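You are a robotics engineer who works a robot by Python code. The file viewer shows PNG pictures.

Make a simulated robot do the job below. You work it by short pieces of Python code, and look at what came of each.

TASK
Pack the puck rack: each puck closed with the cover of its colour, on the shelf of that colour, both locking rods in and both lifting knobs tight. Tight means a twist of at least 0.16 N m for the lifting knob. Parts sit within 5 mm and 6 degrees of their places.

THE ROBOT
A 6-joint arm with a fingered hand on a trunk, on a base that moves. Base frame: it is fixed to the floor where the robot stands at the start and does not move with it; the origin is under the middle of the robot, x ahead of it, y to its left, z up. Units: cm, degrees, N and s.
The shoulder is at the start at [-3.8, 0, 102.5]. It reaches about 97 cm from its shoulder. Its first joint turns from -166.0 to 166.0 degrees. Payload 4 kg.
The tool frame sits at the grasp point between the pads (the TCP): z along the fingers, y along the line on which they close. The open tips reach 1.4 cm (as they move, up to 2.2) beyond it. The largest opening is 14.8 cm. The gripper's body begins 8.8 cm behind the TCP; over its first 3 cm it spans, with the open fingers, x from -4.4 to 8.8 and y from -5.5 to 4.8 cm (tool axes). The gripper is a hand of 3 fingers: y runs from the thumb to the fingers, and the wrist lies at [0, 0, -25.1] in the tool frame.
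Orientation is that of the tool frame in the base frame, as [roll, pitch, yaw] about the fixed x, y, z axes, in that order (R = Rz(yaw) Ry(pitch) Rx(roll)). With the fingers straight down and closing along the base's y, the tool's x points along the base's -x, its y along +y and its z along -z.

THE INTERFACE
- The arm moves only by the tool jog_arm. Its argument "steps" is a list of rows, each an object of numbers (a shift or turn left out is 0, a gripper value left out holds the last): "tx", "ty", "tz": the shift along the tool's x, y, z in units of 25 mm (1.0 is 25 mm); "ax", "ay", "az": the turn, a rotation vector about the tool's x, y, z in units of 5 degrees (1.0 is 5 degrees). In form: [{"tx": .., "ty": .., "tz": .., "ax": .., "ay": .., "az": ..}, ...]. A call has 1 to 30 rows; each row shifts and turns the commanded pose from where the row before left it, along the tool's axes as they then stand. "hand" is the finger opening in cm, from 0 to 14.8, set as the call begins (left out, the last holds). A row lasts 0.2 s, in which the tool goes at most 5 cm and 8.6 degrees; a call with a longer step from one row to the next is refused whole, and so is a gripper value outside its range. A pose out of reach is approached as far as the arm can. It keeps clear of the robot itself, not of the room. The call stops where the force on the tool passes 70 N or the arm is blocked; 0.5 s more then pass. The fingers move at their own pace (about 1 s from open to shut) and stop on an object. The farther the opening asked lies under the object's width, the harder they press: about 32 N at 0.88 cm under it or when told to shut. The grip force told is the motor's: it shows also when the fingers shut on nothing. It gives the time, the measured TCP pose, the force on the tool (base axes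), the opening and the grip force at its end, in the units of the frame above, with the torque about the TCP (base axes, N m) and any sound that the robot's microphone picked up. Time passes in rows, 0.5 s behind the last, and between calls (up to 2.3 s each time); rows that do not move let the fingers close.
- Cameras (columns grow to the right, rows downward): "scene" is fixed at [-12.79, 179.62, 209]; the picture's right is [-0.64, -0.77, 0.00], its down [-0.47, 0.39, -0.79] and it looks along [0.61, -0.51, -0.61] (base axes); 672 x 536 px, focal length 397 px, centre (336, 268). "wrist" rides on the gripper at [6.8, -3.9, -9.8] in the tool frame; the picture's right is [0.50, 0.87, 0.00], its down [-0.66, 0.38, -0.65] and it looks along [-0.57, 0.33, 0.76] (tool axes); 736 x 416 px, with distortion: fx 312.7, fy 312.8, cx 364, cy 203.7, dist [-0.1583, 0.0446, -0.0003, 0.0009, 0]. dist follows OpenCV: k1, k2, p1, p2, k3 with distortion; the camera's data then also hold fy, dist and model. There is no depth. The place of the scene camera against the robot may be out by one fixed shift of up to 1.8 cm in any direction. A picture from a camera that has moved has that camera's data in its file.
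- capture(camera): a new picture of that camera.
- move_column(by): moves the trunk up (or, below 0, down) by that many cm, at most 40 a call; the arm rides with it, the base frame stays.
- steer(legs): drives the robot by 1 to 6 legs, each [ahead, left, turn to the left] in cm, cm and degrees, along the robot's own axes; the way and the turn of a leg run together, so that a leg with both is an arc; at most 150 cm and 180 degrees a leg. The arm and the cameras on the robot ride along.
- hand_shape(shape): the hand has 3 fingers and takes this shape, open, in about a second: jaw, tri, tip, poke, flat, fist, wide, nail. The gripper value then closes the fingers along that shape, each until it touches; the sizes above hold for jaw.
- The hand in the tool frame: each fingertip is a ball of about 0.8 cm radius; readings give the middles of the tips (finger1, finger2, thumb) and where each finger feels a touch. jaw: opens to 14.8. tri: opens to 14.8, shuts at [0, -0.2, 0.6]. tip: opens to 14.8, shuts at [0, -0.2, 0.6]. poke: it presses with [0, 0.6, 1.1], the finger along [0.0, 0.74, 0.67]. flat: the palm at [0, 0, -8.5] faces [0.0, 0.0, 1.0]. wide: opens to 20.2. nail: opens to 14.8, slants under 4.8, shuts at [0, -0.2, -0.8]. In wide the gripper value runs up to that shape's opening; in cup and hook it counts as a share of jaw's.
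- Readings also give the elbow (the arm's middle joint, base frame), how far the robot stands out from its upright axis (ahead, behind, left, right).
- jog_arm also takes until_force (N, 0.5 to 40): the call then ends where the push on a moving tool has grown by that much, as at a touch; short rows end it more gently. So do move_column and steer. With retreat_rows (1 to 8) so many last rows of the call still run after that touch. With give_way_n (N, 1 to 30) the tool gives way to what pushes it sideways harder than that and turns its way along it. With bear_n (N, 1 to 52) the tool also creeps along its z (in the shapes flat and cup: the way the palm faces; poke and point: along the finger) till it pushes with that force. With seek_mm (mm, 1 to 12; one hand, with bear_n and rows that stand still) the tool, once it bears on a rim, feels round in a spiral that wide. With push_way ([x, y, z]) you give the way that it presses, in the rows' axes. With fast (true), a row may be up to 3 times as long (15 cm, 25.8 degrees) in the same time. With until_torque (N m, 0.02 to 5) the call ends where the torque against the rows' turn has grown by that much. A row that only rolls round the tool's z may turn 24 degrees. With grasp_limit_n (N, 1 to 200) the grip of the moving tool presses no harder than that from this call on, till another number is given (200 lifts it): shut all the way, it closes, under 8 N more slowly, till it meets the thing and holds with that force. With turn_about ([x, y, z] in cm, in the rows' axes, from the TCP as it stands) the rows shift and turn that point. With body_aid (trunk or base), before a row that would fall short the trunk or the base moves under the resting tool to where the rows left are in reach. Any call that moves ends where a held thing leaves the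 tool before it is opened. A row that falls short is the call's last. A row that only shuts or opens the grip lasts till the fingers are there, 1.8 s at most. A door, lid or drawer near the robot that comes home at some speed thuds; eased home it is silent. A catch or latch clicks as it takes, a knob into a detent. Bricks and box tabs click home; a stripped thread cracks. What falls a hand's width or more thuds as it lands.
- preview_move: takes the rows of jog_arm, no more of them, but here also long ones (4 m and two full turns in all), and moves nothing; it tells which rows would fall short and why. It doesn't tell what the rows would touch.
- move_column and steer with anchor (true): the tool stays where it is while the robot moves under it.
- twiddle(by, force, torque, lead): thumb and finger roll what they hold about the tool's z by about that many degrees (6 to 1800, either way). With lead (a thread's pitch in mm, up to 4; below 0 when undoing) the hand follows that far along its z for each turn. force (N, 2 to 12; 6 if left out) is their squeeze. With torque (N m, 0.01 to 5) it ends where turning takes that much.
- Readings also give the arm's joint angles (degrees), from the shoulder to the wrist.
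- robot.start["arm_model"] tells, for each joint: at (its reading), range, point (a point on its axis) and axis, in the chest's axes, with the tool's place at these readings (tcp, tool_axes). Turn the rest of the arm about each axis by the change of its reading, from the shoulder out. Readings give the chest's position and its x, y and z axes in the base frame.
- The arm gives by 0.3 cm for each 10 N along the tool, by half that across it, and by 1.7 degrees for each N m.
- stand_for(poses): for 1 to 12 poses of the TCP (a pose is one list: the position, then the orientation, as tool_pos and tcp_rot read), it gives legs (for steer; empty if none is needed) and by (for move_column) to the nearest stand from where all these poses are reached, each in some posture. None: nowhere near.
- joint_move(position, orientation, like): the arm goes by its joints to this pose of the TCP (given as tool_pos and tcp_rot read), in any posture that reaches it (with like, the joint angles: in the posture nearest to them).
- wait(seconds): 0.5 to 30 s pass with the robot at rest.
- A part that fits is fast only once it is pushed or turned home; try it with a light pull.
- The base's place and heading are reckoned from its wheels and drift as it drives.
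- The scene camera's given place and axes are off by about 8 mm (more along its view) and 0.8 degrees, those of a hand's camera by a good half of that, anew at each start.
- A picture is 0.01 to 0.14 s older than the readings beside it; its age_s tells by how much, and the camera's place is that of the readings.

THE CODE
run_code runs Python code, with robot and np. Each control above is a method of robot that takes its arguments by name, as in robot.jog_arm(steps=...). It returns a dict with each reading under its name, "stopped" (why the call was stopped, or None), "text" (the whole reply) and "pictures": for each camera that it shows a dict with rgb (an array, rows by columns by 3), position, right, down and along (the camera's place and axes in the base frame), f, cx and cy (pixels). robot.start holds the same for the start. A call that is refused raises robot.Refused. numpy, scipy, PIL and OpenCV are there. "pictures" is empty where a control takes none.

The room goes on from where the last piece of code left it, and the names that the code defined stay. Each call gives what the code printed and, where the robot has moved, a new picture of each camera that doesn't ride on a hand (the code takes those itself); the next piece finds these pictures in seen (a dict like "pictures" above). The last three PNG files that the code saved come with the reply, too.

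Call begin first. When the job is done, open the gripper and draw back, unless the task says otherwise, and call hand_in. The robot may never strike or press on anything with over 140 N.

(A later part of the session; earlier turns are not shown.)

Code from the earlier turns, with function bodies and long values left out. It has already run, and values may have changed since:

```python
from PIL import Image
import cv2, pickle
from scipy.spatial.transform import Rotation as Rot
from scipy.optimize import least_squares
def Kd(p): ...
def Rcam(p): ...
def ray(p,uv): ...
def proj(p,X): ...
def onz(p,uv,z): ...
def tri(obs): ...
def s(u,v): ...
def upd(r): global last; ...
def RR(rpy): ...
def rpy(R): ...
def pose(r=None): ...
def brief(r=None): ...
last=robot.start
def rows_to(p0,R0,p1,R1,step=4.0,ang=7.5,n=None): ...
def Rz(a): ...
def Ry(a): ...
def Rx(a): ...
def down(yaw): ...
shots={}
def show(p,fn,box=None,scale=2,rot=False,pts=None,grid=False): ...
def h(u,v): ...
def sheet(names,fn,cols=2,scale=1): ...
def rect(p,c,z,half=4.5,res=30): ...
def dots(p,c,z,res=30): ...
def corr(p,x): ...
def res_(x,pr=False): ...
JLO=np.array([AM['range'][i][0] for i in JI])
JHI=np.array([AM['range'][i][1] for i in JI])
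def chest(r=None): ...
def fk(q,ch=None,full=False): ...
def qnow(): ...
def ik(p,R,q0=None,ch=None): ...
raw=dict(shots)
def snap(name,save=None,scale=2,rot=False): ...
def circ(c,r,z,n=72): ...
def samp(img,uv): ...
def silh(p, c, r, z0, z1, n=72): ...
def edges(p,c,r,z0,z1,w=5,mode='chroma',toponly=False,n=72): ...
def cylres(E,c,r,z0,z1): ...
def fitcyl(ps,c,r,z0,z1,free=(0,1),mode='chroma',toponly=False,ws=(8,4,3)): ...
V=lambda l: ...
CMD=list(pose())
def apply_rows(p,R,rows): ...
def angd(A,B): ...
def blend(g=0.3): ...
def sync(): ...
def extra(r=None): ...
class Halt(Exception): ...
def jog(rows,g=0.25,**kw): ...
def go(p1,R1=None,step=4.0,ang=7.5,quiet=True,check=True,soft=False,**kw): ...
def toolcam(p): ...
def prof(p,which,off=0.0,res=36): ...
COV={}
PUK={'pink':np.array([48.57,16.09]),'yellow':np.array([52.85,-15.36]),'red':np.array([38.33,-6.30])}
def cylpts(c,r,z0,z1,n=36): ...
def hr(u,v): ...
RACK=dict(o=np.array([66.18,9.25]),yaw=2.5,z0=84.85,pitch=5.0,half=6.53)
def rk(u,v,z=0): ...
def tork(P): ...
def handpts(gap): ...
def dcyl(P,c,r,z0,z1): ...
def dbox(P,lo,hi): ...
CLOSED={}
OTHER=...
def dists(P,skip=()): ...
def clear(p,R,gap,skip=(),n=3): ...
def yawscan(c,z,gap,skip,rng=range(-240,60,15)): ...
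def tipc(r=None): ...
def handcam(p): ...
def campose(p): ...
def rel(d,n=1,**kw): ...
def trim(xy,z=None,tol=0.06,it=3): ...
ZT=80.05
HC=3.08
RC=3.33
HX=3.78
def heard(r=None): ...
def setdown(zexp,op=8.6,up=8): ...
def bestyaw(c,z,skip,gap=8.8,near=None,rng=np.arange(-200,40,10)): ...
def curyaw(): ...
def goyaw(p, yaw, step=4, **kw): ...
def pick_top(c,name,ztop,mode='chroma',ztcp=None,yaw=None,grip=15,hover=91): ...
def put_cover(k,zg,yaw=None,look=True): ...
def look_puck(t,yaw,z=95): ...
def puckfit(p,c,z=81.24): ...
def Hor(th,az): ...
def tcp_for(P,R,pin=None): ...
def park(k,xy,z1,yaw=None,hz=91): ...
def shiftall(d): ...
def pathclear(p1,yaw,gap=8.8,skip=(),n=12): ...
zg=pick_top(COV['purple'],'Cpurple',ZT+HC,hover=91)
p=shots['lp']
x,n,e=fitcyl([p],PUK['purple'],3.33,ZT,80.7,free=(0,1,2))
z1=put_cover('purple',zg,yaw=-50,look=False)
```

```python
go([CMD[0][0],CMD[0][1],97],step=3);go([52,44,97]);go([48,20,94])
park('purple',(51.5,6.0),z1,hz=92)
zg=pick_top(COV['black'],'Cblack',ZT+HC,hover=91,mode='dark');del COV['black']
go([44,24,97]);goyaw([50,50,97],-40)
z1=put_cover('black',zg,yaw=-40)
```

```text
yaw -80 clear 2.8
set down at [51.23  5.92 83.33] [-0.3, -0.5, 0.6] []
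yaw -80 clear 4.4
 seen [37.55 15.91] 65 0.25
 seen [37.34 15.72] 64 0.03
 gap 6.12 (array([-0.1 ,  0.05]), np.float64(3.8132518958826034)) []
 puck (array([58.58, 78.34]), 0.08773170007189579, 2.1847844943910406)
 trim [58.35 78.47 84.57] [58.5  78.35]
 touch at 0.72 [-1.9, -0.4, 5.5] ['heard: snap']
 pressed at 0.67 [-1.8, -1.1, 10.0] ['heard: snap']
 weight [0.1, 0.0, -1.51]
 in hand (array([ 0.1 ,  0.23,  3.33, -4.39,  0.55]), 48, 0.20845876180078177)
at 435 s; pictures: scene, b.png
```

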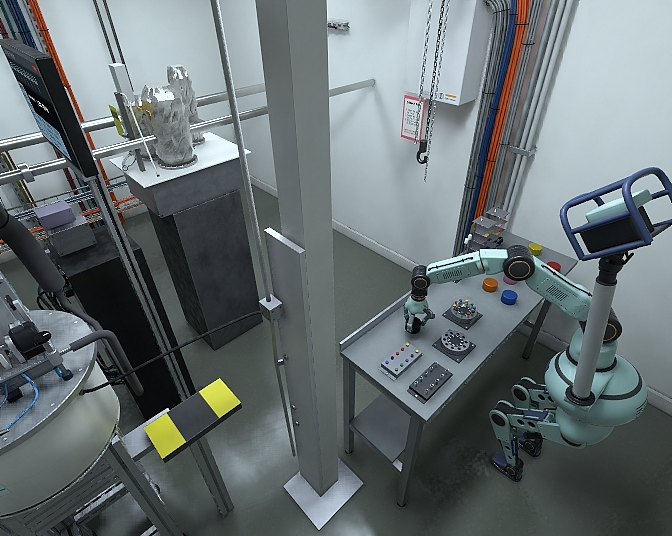

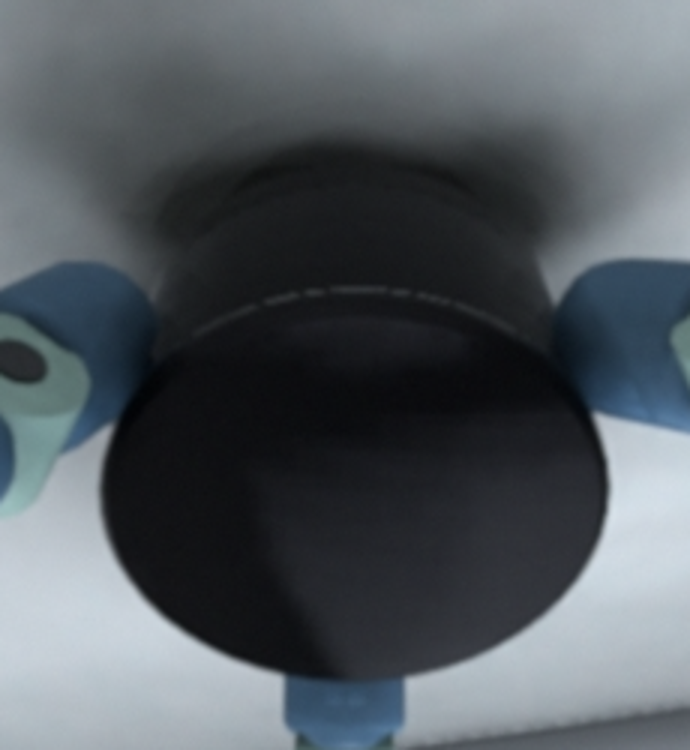

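```python
go([CMD[0][0],CMD[0][1],97],step=3);go([50,50,97]);go([44,20,94])
park('black',(41,6.5),z1,hz=92)
goyaw([50,40,104],-30,hand=14.8)
r=upd(robot.steer(legs=[[-14,-34,0]]));sync();print(r['text'])
go([42,9,104],down(-30))
p=snap('ref2')
show(p,'a.png',pts=proj(p,np.vstack([cylpts(c_,RC,ZT,ZT+HX) for c_ in CLOSED.values()])))
for k,c_ in CLOSED.items():
    x,n,e=fitcyl([p],c_,RC,ZT,ZT+HX,mode='dark' if k=='black' else 'chroma',ws=(14,8,4,3)) if n else 0;print(k,c_,x[:2]-c_,n,e)
```

```text
yaw -70 clear 2.47
ERR 0.41 0.3 ['touch: [[2.8, 1.8, 0.57], [-2.94, 1.87, 0.65], [-0.03, -3.13, 0.57]]', "joints allow a turn about the tool's z of: [240.0, -100.0]"]
set down at [40.9   6.48 83.44] [0.7, -0.6, 0.9] []
t: 459.6
tool_pos: [35.36, 5.26, 104.09]
tcp_rot: [179.8, -0.3, 149.0]
wrist_force: [0.7, -0.1, -0.8]
torque: [0.01, -0.02, 0.01]
finger_gap: 14.73
grip_force: 0.1
shape: jaw
fingertips: [[7.1, 4.07, 0.55], [-7.08, 4.15, 0.61], [-0.07, -8.22, 0.57]]
joint angles: [4.5, 2.7, 0.0, 97.6, 1.2, 69.3, -64.7]
elbow: [2.36, 8.23, 138.11]
trunk travel left (down, up): [-17.5, 14.2]
robot x, y, heading: [-6.72, 9.22, -0.8]
stands out: [51.2, 31.3, 34.3, 26.0]
chest position: [-13.32, 9.09, 103.07]
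chest axes: [[0.9821, -0.0158, -0.1877], [0.0161, 0.9999, -0.0001], [0.1876, -0.0029, 0.9822]]
pink [48.42 16.51] [ 0.1  -0.65] 36 0.24202933361591963
yellow [ 52.69 -14.93] [-0.09 -0.78] 36 0.01614231251304115
red [38.32 -5.92] [-0.12 -0.67] 44 0.036641499277973645
orange [52.04 29.44] [ 0.3  -0.66] 54 0.24519340193130196
blue [41.24 30.57] [ 0.17 -0.38] 52 0.18532296127045367
green [50.85 -4.48] [ 0.08 -0.58] 65 0.498654035159018
purple [51.47  5.92] [ 0.08 -0.65] 65 0.2502422584965681
black [41.16  6.51] [ 0.01 -0.6 ] 61 0.051188428777178864
at 460 s; pictures: scene, a.png
```

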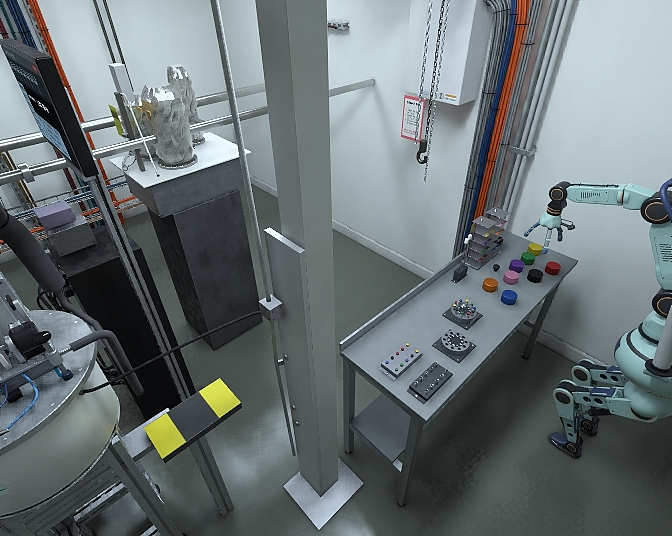

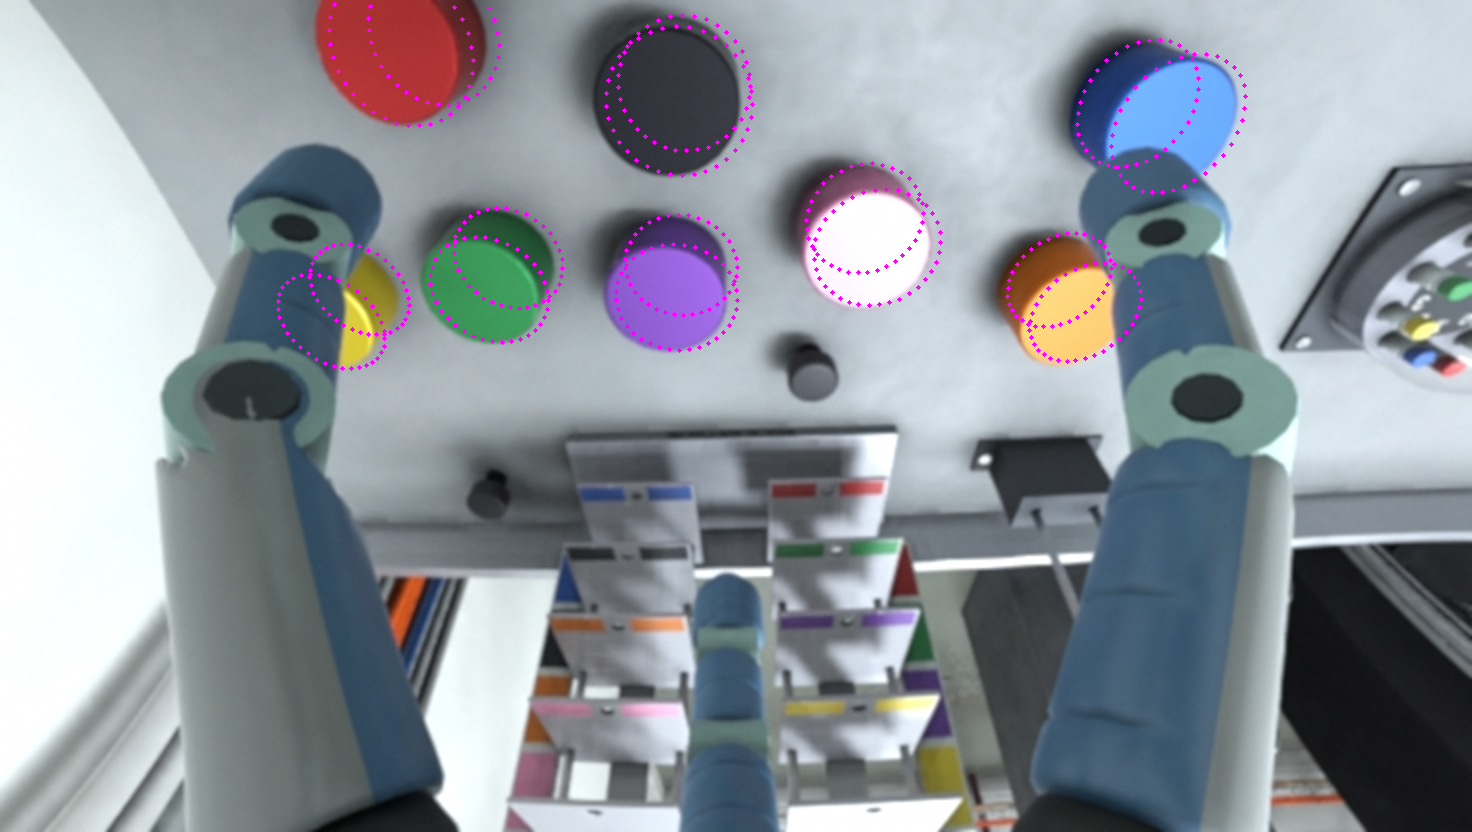

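```python
shiftall([0.07,-0.62]);RACK['yaw']=2.1
def gosafe(p1,R1,gap=None,margin=1.0,skip=(),n=10,**kw):
    gap=last['finger_gap'] if gap is None else gap
    p0,R0=CMD[0].copy(),CMD[1].copy();rv=Rot.from_matrix(R0.T@R1).as_rotvec()
    cl=min(clear(p0+(np.array(p1)-p0)*i/n,R0@Rot.from_rotvec(rv*i/n).as_matrix(),gap,skip,1)[0] for i in range(1,n+1))
    if cl[0]<margin: raise Halt('clearance %s'%(cl,))
    return go(p1,R1,**kw)
views=[([53,9,101],Ry(-15)@down(-30)),([53,-4,103],Rz(30)@Ry(-15)@down(-30)),([54,-10,108],Rz(45)@Ry(-12)@down(-30)),([54,9,112],Ry(-5)@down(-30)),([53,21,104],Rz(-30)@Ry(-15)@down(-30)),([56,26,110],Rz(-50)@Ry(-15)@down(-30))]
for i,(p,R) in enumerate(views):
    gosafe(p,R,margin=1.5);snap('r%d'%i);print(last['joint angles'])
sheet(['r%d'%i for i in range(6)],'c.png')
```

```text
[-0.9, 21.4, 0.0, 75.5, -0.3, 57.5, -59.8]
[16.5, 26.3, 0.0, 64.6, 15.2, 69.1, -111.3]
[21.6, 39.7, 0.0, 31.9, 14.9, 93.5, -125.5]
[-1.2, 33.6, 0.0, 34.3, -0.2, 96.2, -59.9]
[-17.6, 25.6, 0.0, 64.1, -15.1, 69.9, -10.1]
Traceback (most recent call last):
  File "code44", line 11, in <module>
    gosafe(p,R,margin=1.5);snap('r%d'%i);print(last['joint angles'])
    ~~~~~~^^^^^^^^^^^^^^^^
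  File "code44", line 8, in gosafe
    return go(p1,R1,**kw)
  File "code13", line 33, in go
    if 'short' in pv['text'] and 'no row' not in pv['text'].lower(): raise Halt(pv['text'])
                                                                     ^^^^^^^^^^^^^^^^^^^^^^
Halt: would fall short: row 3 (row 3: the arm is stretched; short by 0.7 cm and 2.0 degrees; the last pose is in reach with the trunk moved by 5.0 cm; with body_aid the robot looks for a place from which the rows are in reach)
fingertips at the last pose, as now bent (base frame): [[59.0, 33.6, 108.3], [61.2, 19.9, 111.5], [48.1, 24.4, 108.3]]
at 467 s; pictures: scene
```

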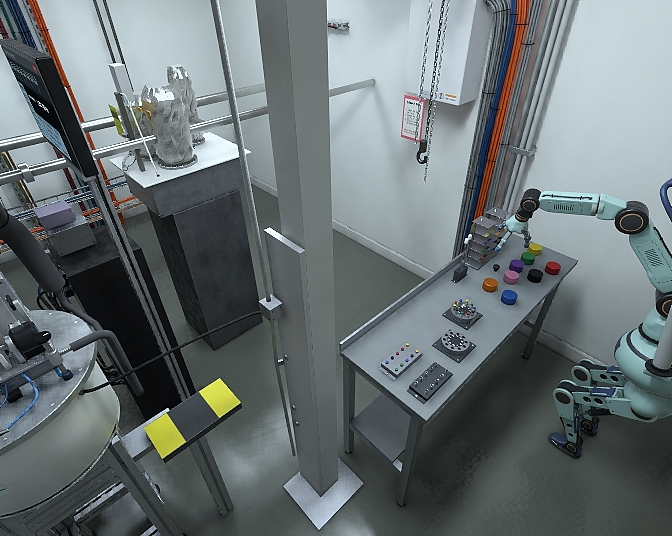

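```python
sheet(['r%d'%i for i in range(5)],'c.png')
gosafe([44,9,108],Ry(-20)@down(-150))
print(last['joint angles'])
def jm(p,R,q0):
    q,e=ik(np.array(p,float),R,q0);print('ik',q.round(0),e)
    assert e<0.1 and (q>JLO).all() and (q<JHI).all()
    r=upd(robot.joint_move(position=[float(v) for v in p],orientation=[float(v) for v in rpy(R)],like=[float(v) for v in np.r_[q[:2],0,q[2:]]]));sync();brief();print(r['joint angles'],extra())
jm([48,9,108],Hor(80,0),[0,10,130,0,-50,60])
```

```text
[-1.1, 1.5, 0.0, 95.0, -0.4, 52.8, 60.5]
ik [ -1.   0. 134.   0. -45.  60.] 2.1088368512202882e-13
t 473.1 pos [48.06, 8.97, 108.01] rot [109.2, -58.6, 73.7] F [0.6, 0.3, -0.5] T [0.01, -0.02, 0.01] gap 14.73 grip 0.1 stop None
[-0.8, 0.2, 0.0, 134.3, -0.4, -45.4, 60.1] []
at 473 s; pictures: scene, c.png
```

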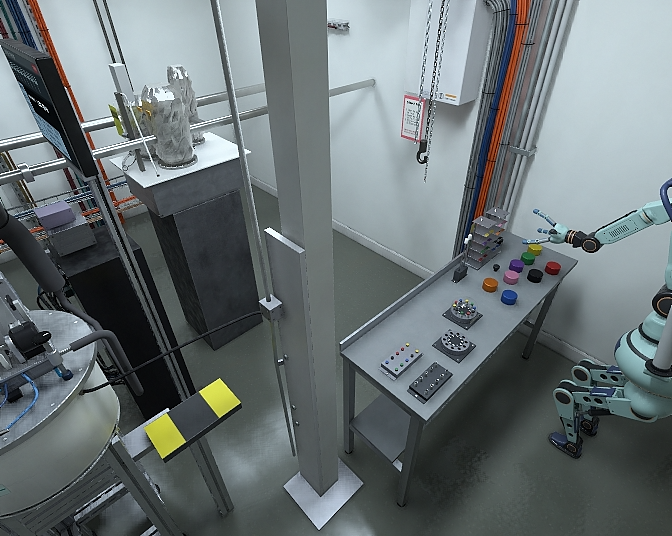

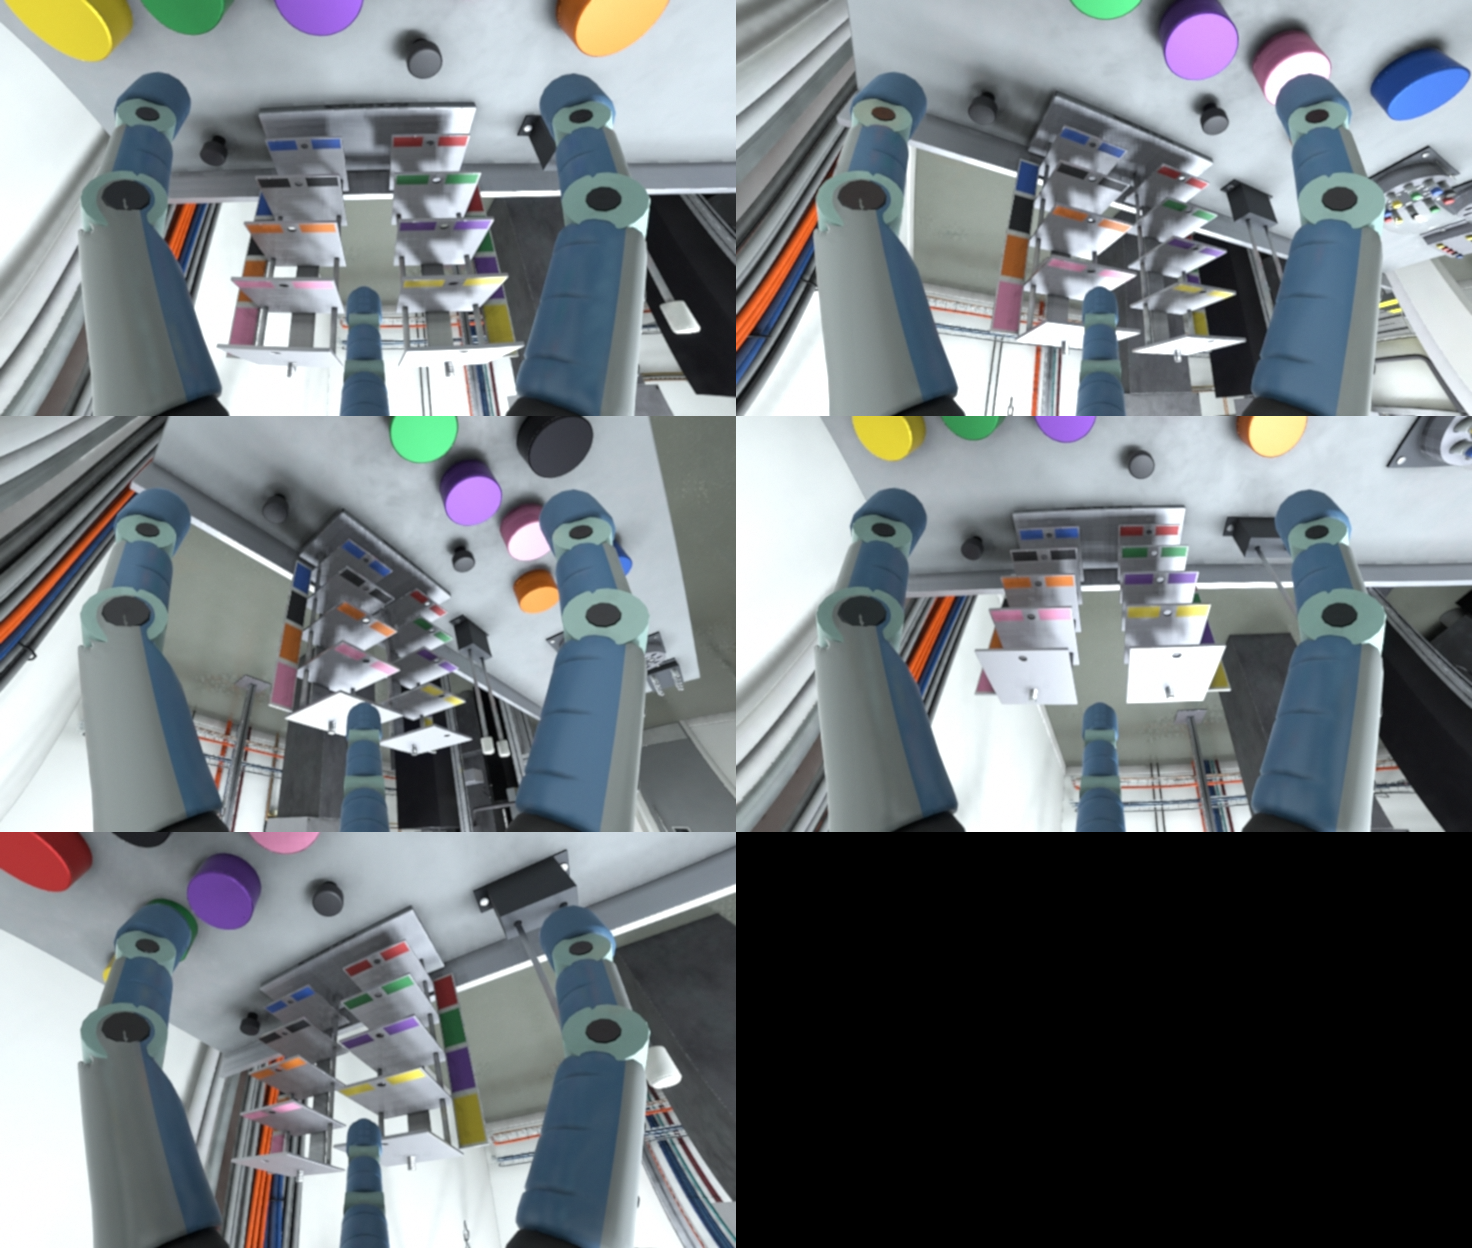

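```python
def virt(p,target,fov=60,W=900,H=700):
    a=np.array(target,float)-p['position'];a/=np.linalg.norm(a);r=np.cross(a,[0,0,1.]);r/=np.linalg.norm(r);d=np.cross(a,r)
    f=W/2/np.tan(np.radians(fov/2));U,Vv=np.meshgrid(np.arange(W)-W/2,np.arange(H)-H/2)
    Dn=U.reshape(-1,1)/f*r+Vv.reshape(-1,1)/f*d+a
    uv=proj(p,p['position']+Dn);cc=Dn@Rcam(p);uv[(cc[:,2]<=0)|(np.hypot(cc[:,0],cc[:,1])>1.9*cc[:,2])]=-10
    uv=uv.astype(np.float32).reshape(H,W,2)
    return dict(rgb=cv2.remap(p['rgb'],uv[...,0],uv[...,1],cv2.INTER_CUBIC),position=p['position'],right=r,down=d,along=a,f=f,cx=W/2,cy=H/2)
def drawpts(q,P,col=(255,0,255),rad=1):
    for u,v in proj(q,P):
        if abs(u)<5000 and abs(v)<5000: cv2.circle(q['rgb'],(int(round(u)),int(round(v))),rad,col,-1)
def tile(qs,fn,cols=2):
    ims=[q['rgb'] if isinstance(q,dict) else q for q in qs]
    while len(ims)%cols: ims.append(ims[0]*0)
    Image.fromarray(np.vstack([np.hstack(ims[i:i+cols]) for i in range(0,len(ims),cols)])).save(fn)
views=[([60,17,104],Hor(80,0)),([60,4,104],Hor(80,0)),([60,17,94],Hor(80,0)),([60,4,94],Hor(80,0))]
qs=[]
for i,(p,R) in enumerate(views):
    gosafe(p,R,margin=1.5);s_=snap('h%d'%i);qs.append(virt(s_,rk(3,np.sign(p[1]-9)*6.5,p[2]-4),fov=50,W=760,H=700))
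tile(qs,'a.png')
```

```text
at 478 s; pictures: scene, a.png
```

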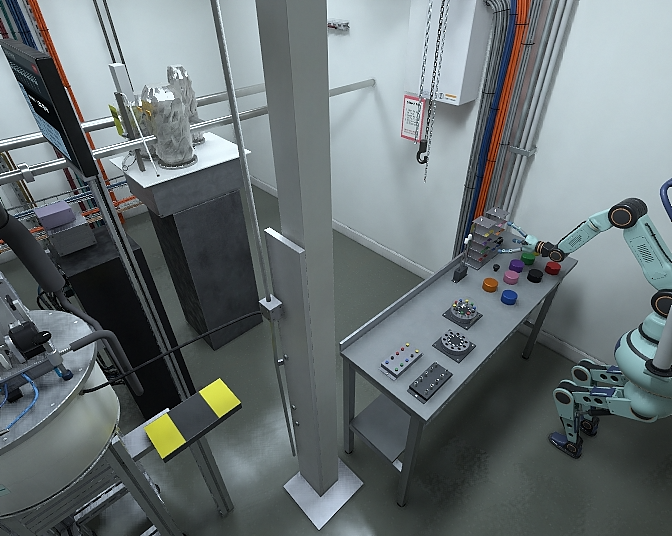

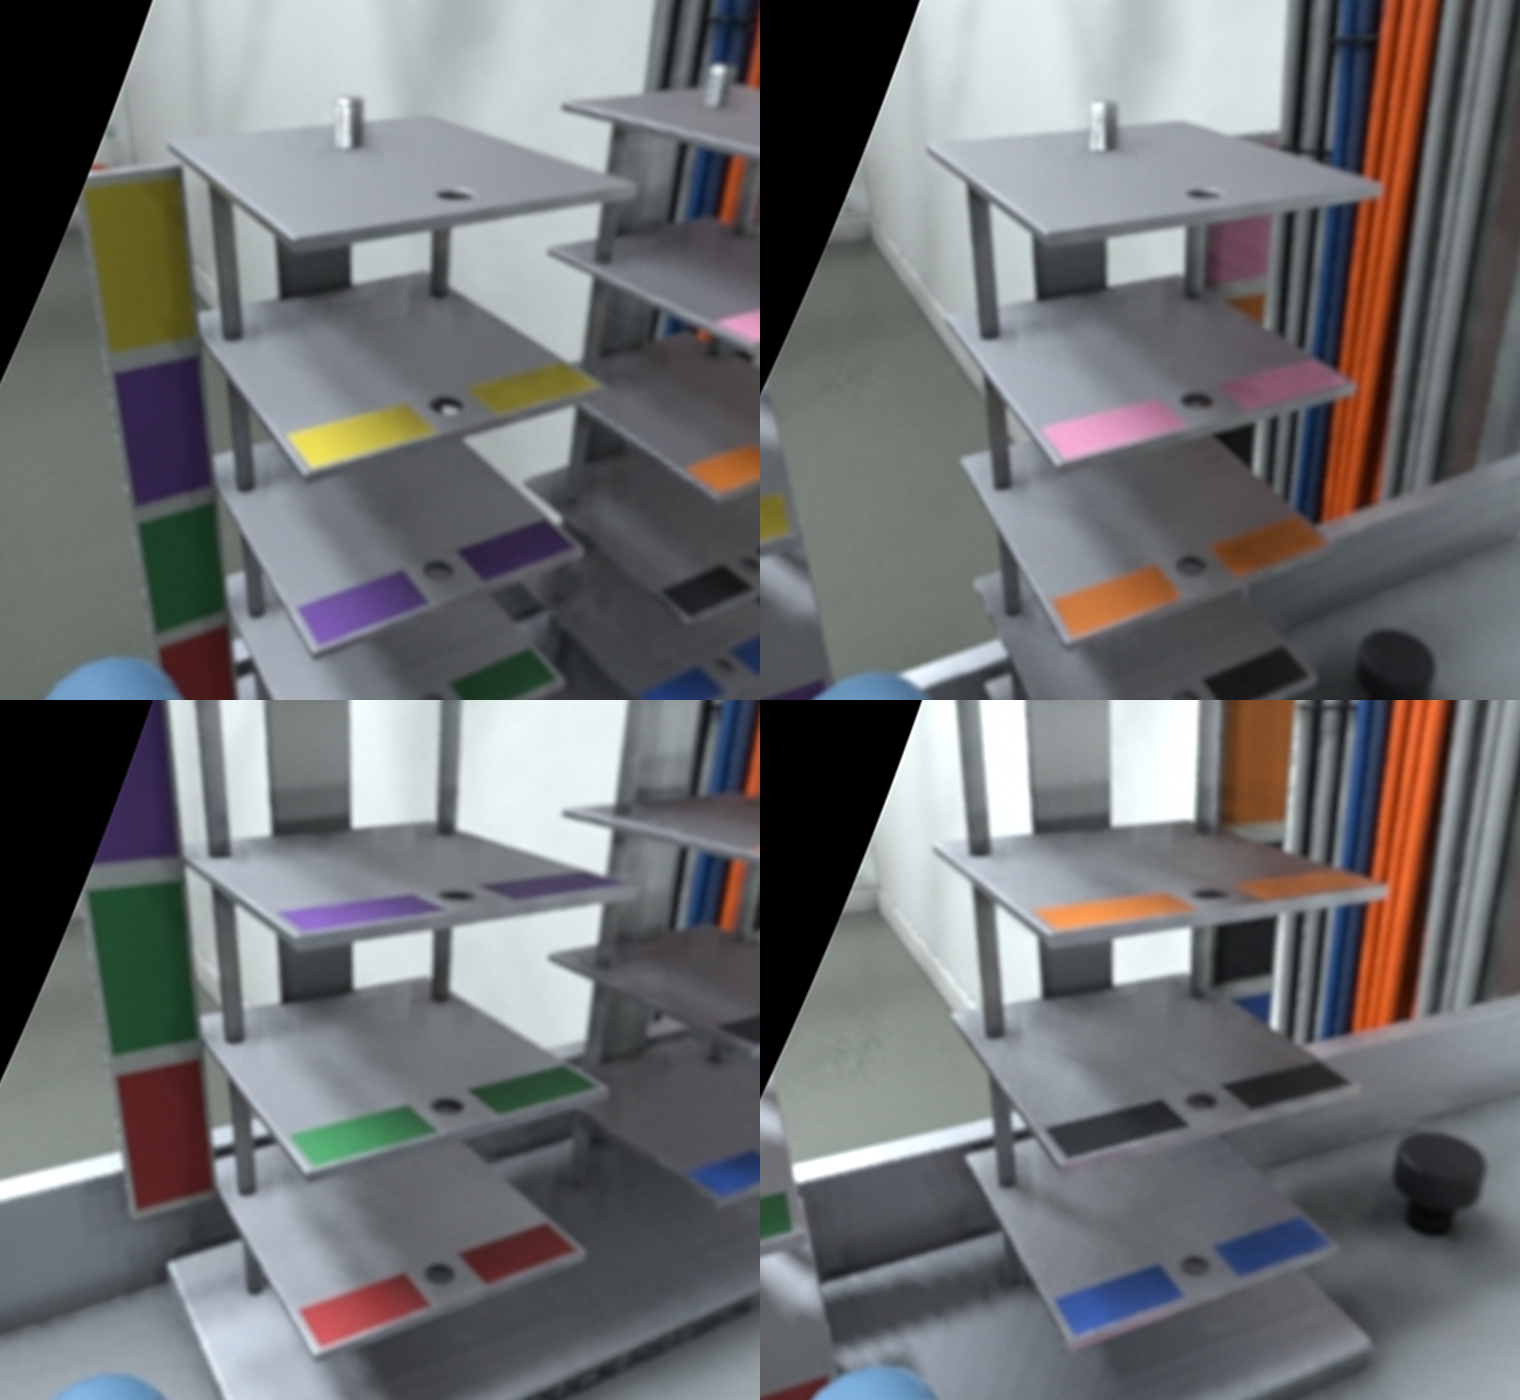

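```python
O=[]
def add(q,s_,kind,d):
    for lv,uv in d.items(): O.append((q,s_,kind,lv,np.array(uv,float)))
q=qs[0];add(q,1,'hole',{4:(455,193),3:(446,405),2:(439,570)});add(q,1,'FL',{4:(295,239),3:(305,475),2:(316,653)});add(q,1,'FR',{4:(636,186),2:(586,548)});add(q,1,'BL',{4:(166,146),3:(198,314)});add(q,1,'BR',{4:(432,116),3:(422,272)});add(q,1,'PL',{3:(232,335),2:(245,486),1:(256,612)});add(q,1,'PR',{3:(440,293)});add(q,1,'SB',{4:(348,145)});add(q,1,'ST',{4:(348,99)})
q=qs[1];add(q,-1,'hole',{4:(443,192),3:(436,400),2:(431,565)});add(q,-1,'FL',{4:(283,235),3:(297,466),2:(308,643)});add(q,-1,'FR',{4:(623,186),3:(597,384)});add(q,-1,'BL',{4:(166,149)});add(q,-1,'BR',{4:(421,121)});add(q,-1,'PL',{3:(230,333),2:(241,484),1:(253,611)});add(q,-1,'PR',{3:(434,294)});add(q,-1,'SB',{4:(343,148)});add(q,-1,'ST',{4:(343,104)})
q=qs[2];add(q,1,'hole',{2:(457,195),1:(447,405),0:(440,573)});add(q,1,'FL',{2:(297,238),1:(306,474),0:(316,653)});add(q,1,'FR',{2:(638,186),1:(607,387),0:(586,551)});add(q,1,'PL',{2:(220,153),1:(234,338),0:(246,490)});add(q,1,'PR',{2:(447,131),1:(440,297)})
q=qs[3];add(q,-1,'hole',{2:(449,194),1:(441,400),0:(434,565)});add(q,-1,'FL',{2:(290,235),1:(301,464),0:(311,642)});add(q,-1,'FR',{2:(629,186),1:(601,385),0:(578,546)});add(q,-1,'PL',{2:(220,152),1:(234,333),0:(247,483)});add(q,-1,'PR',{2:(447,130),1:(440,293)})
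q=shots['r3'];add(q,-1,'hole',{4:(287,242)});add(q,1,'hole',{4:(440,240)})
q=shots['r0'];add(q,-1,'hole',{0:(304,146),1:(299,182),2:(293,229),3:(284,284)});add(q,1,'hole',{0:(433,142),1:(437,180),2:(443,226),3:(453,282)})
names='ox oy yaw z0 pitch half u0 w u1 pu pv su sh'.split()
def rpt(x,s_,kind,lv):
    ox,oy,yw,z0,pi_,hf,u0,w_,u1,pu,pv,su,sh=x
    u,v,dz={'hole':(0,0,0),'FL':(u0,w_,0),'FR':(u0,-w_,0),'BL':(u1,w_,0),'BR':(u1,-w_,0),'PL':(pu,pv,0),'PR':(pu,-pv,0),'SB':(su,0,0),'ST':(su,0,sh)}[kind]
    v+=s_*hf;a=np.radians(yw);return np.array([ox+u*np.cos(a)-v*np.sin(a),oy+u*np.sin(a)+v*np.cos(a),z0+lv*pi_+dz])
def f(x): return np.concatenate([(proj(q,rpt(x,s_,k,lv))[0]-uv)*312/q['f'] for q,s_,k,lv,uv in O])
s_=least_squares(f,[66.2,9.1,2.1,84.85,5,6.5,-1,4,8,5.5,3.2,4.8,1.2],loss='soft_l1');print(dict(zip(names,s_.x.round(2))),s_.fun.std())
RX=s_.x.copy()
for i in range(4):
    for s2 in(1,-1):
        for lv in range(5):
            drawpts(qs[i],[rpt(RX,s2,k,lv) for k in('hole','FL','FR','BL','BR','PL','PR')],rad=2)
print('spine',tork(onz(qs[0],(281,297),RX[3]+3*RX[4])),tork(onz(qs[0],(352,287),RX[3]+3*RX[4])),tork(onz(qs[2],(283,303),RX[3]+RX[4])),tork(onz(qs[2],(353,293),RX[3]+RX[4])))
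tile(qs,'a.png')
```

```text
{'ox': np.float64(65.71), 'oy': np.float64(9.17), 'yaw': np.float64(2.58), 'z0': np.float64(85.16), 'pitch': np.float64(5.0), 'half': np.float64(6.46), 'u0': np.float64(-1.02), 'w': np.float64(3.97), 'u1': np.float64(7.82), 'pu': np.float64(5.83), 'pv': np.float64(3.29), 'su': np.float64(5.19), 'sh': np.float64(1.16)} 1.21655357572034
spine [[  7.29   7.69 100.16]] [[  7.03   5.42 100.16]] [[ 6.94  7.77 90.16]] [[ 6.72  5.54 90.16]]
at 478 s; pictures: a.png
```

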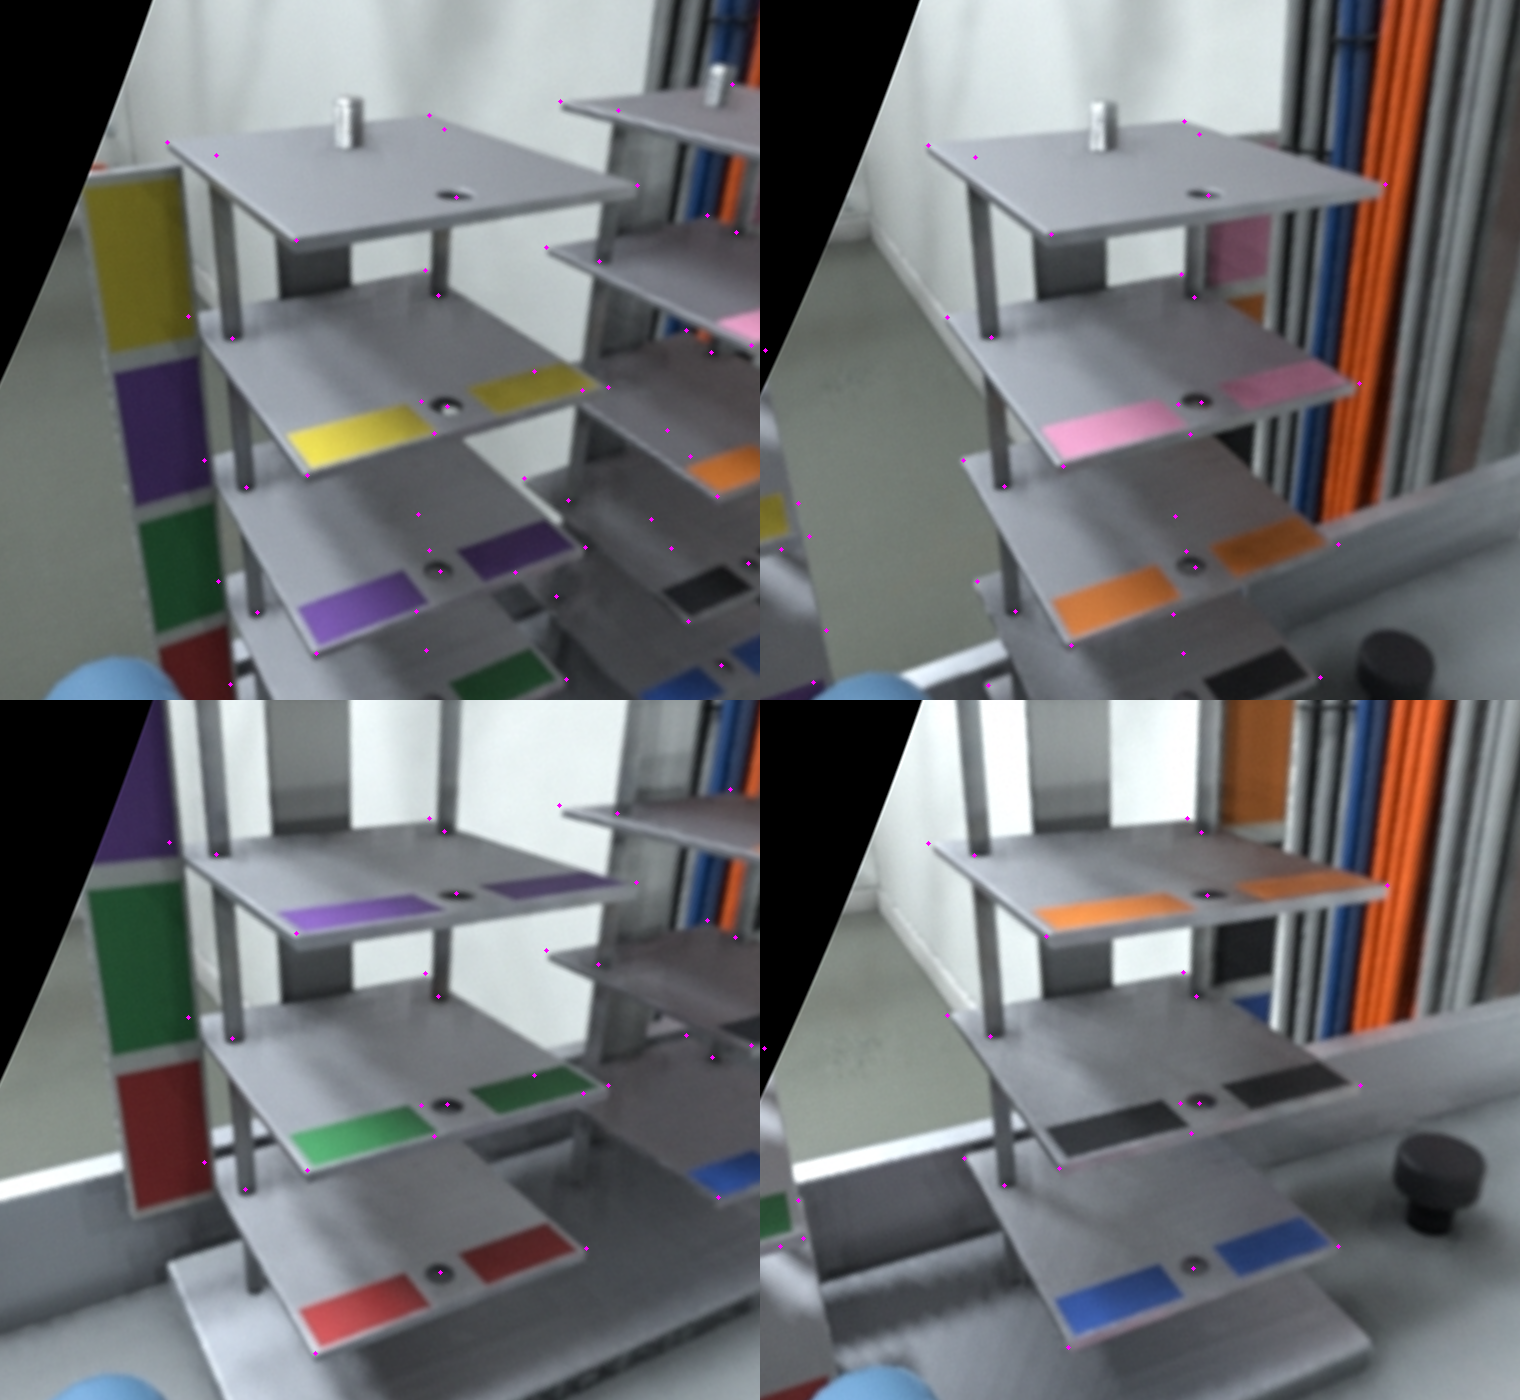

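```python
def fitO(Os,x0,free):
    x=np.array(x0,float)
    def f(y):
        x[free]=y;return np.concatenate([(proj(q,rpt(x,s2,k,lv))[0]-uv)*312/q['f'] for q,s2,k,lv,uv in Os])
    s_=least_squares(f,x[free],loss='soft_l1');x[free]=s_.x;return x,s_.fun.std()
Oh=[o for o in O if o[0]['f']>400]
xh,e=fitO(Oh,RX,list(range(13)));print(names);print(xh,e)
for i in range(4): print(i,*fitO([o for o in Oh if o[0] is qs[i]],xh,[0,1,3]))
vq=[virt(shots['r%d'%i],rk(1,0,96),fov=55,W=760,H=800) for i in (0,1,3,4)]
for q in vq:
    for s2 in(1,-1):
        for lv in range(5): drawpts(q,[rpt(xh,s2,k,lv) for k in('hole','FL','FR')],rad=1)
tile(vq,'a.png')
```

```text
['ox', 'oy', 'yaw', 'z0', 'pitch', 'half', 'u0', 'w', 'u1', 'pu', 'pv', 'su', 'sh']
[65.83  9.12  2.66 85.11  5.01  6.47 -1.07  3.99  7.79  5.79  3.31  5.18  1.16] 0.977003072185465
0 [65.82  9.13  2.66 85.12  5.01  6.47 -1.07  3.99  7.79  5.79  3.31  5.18  1.16] 0.9151099536400644
1 [65.86  9.19  2.66 85.11  5.01  6.47 -1.07  3.99  7.79  5.79  3.31  5.18  1.16] 0.6973744684478377
2 [65.8   9.11  2.66 85.07  5.01  6.47 -1.07  3.99  7.79  5.79  3.31  5.18  1.16] 0.5889219626686373
3 [65.88  9.03  2.66 85.12  5.01  6.47 -1.07  3.99  7.79  5.79  3.31  5.18  1.16] 0.6158360699039771
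at 478 s; pictures: a.png
```

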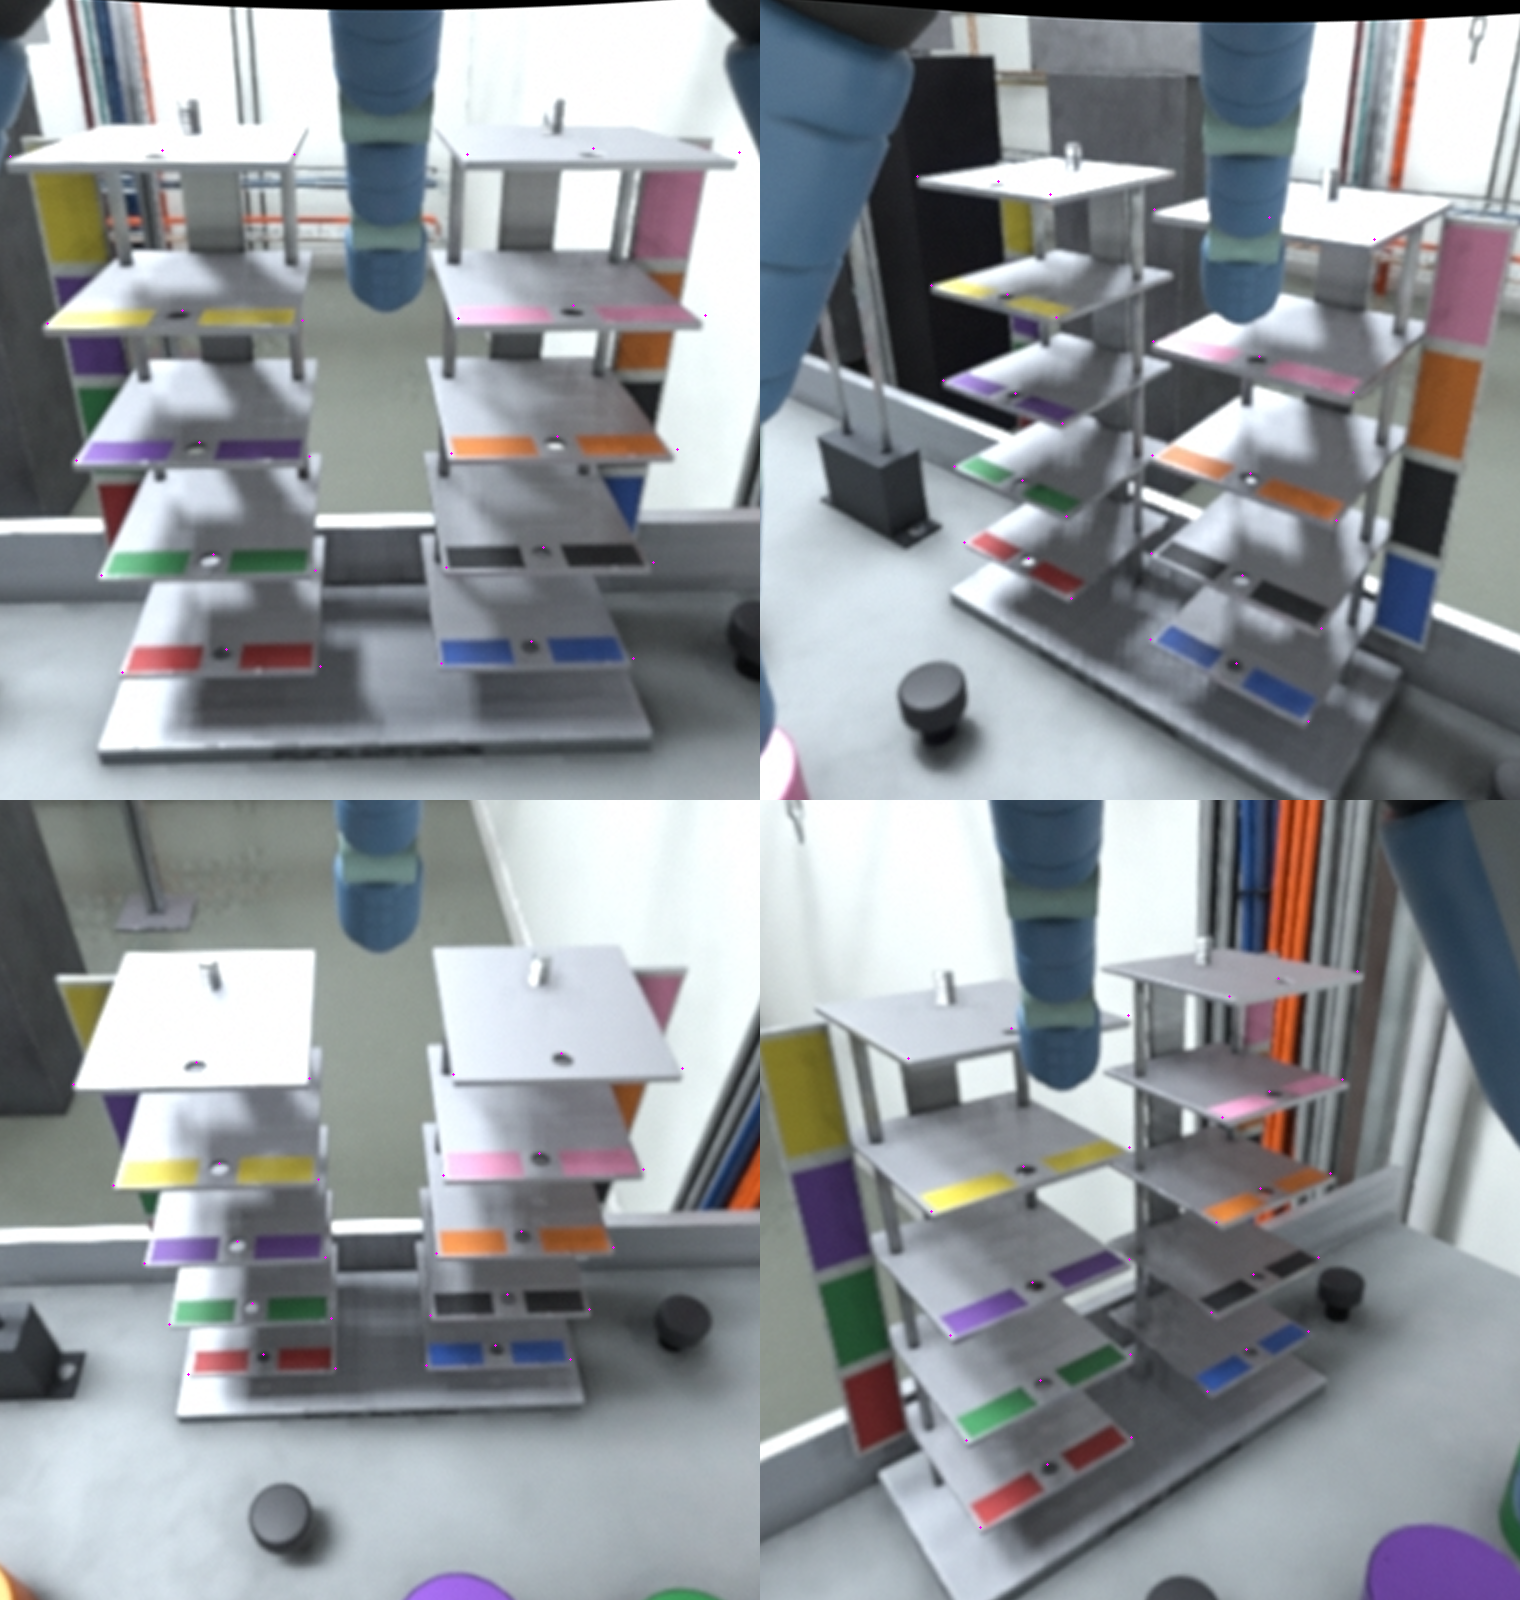

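```python
RACK.update(o=np.array([65.83,9.12]),yaw=2.66,z0=85.05,half=6.49)
OTHER['knob1']=((58.0,14.0),1.45,83.0)
for th in (78,82,86):
  for hp in (1.7,2.1):
    R=Hor(th,RACK['yaw'])
    tb=clear(tcp_for((50,40,ZT+hp),R),R,{'f1':8.8,'f2':8.8,'t':8.8},skip=[k for k in dists(np.zeros((1,3))) if k!='table'],n=1)
    out=[]
    for g in (0,1,2,3,4,5,7):
        best=None
        for u in np.arange(-2,4.1,.25):
            P=rk(u,6.49,RACK['z0']+5+0.35+hp)
            c1=clear(tcp_for(P,R),R,{'f1':g,'f2':7.3,'t':7.3},n=1)[0]
            P=rk(u,6.49,RACK['z0']+5+hp)
            c2=clear(tcp_for(P,R),R,{'f1':g,'f2':7.3,'t':7.3},n=1)[0]
            if min(c1[0],c2[0])<0.15: break
            best=u
        out.append((g,best,min(c1,c2)[1:]))
    print(th,hp,tb,[(a,None if b is None else float(b),c_) for a,b,c_ in out])
```

```text
78 1.7 [(0.25, 'table', 'f2')] [(0, None, ('shL2', 'f1')), (1, None, ('shL2', 'f1')), (2, None, ('shL2', 'f1')), (3, -0.75, ('shL3', 'f1')), (4, -1.5, ('shL3', 'f1')), (5, -1.75, ('shL3', 'f1')), (7, None, ('shL3', 'f1'))]
78 2.1 [(0.65, 'table', 'f2')] [(0, None, ('shL2', 'f1')), (1, None, ('shL2', 'f1')), (2, -0.75, ('shL3', 'f1')), (3, -1.5, ('shL3', 'f1')), (4, -1.75, ('shL3', 'f1')), (5, None, ('shL3', 'f1')), (7, None, ('shL3', 'f1'))]
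82 1.7 [(0.09, 'table', 'f2')] [(0, None, ('shL2', 'f1')), (1, None, ('shL2', 'f1')), (2, None, ('shL2', 'f1')), (3, -0.25, ('shL3', 'f1')), (4, -1.0, ('shL3', 'f1')), (5, -1.25, ('shL3', 'f1')), (7, None, ('shL3', 'f1'))]
82 2.1 [(0.49, 'table', 'f2')] [(0, None, ('shL2', 'f1')), (1, None, ('shL2', 'f1')), (2, -0.25, ('shL3', 'f1')), (3, -1.0, ('shL3', 'f1')), (4, -1.25, ('shL3', 'f1')), (5, -1.75, ('shL3', 'f1')), (7, None, ('shL3', 'f1'))]
86 1.7 [(-0.22, 'table', 'body')] [(0, None, ('shL2', 'f1')), (1, None, ('shL2', 'f1')), (2, -2.0, ('shL2', 'f1')), (3, 0.5, ('shL3', 'f1')), (4, -0.5, ('shL3', 'f1')), (5, -0.75, ('shL3', 'f1')), (7, -1.75, ('shL3', 'f1'))]
86 2.1 [(0.18, 'table', 'body')] [(0, None, ('shL2', 'f1')), (1, None, ('shL2', 'f1')), (2, 0.25, ('shL3', 'f1')), (3, -0.25, ('shL3', 'f1')), (4, -0.75, ('shL3', 'f1')), (5, -1.25, ('shL3', 'f1')), (7, None, ('shL3', 'f1'))]
at 478 s; pictures: none, as the robot has not moved
```

```python
gosafe([52,12,100],Hor(80,0))
upd(robot.hand_shape(shape='nail'))
for i,hh in enumerate([7.4,5.5,4.5,3.5,2.5,1]):
    jog([{}]*7,hand=hh,grasp_limit_n=200);print(hh,last['finger_gap'],last['fingertips'])
    snap('n%d'%i)
Image.fromarray(np.vstack([np.hstack([prof(raw['n%d'%i],w_,1.0,res=26) for i in range(6)]) for w_ in ('t','f1')])).save('p.png')
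```

```text
7.4 7.15 [[3.85, 2.19, 0.63], [-3.91, 2.16, 0.66], [-0.02, -4.39, 0.62]]
5.5 5.46 [[3.05, 1.77, -0.37], [-3.01, 1.67, -0.39], [0.0, -3.55, -0.43]]
4.5 4.64 [[2.52, 1.53, -0.86], [-2.66, 1.53, -0.79], [0.02, -3.1, -0.78]]
3.5 3.35 [[2.09, 1.22, -0.73], [-2.24, 1.2, -0.79], [-0.03, -2.61, -0.75]]
2.5 2.38 [[1.7, 1.02, -0.88], [-1.7, 0.97, -0.82], [0.03, -2.01, -0.83]]
1 1.05 [[1.13, 0.6, -0.89], [-1.05, 0.6, -0.81], [0.02, -1.26, -0.79]]
at 494 s; pictures: scene, p.png
```

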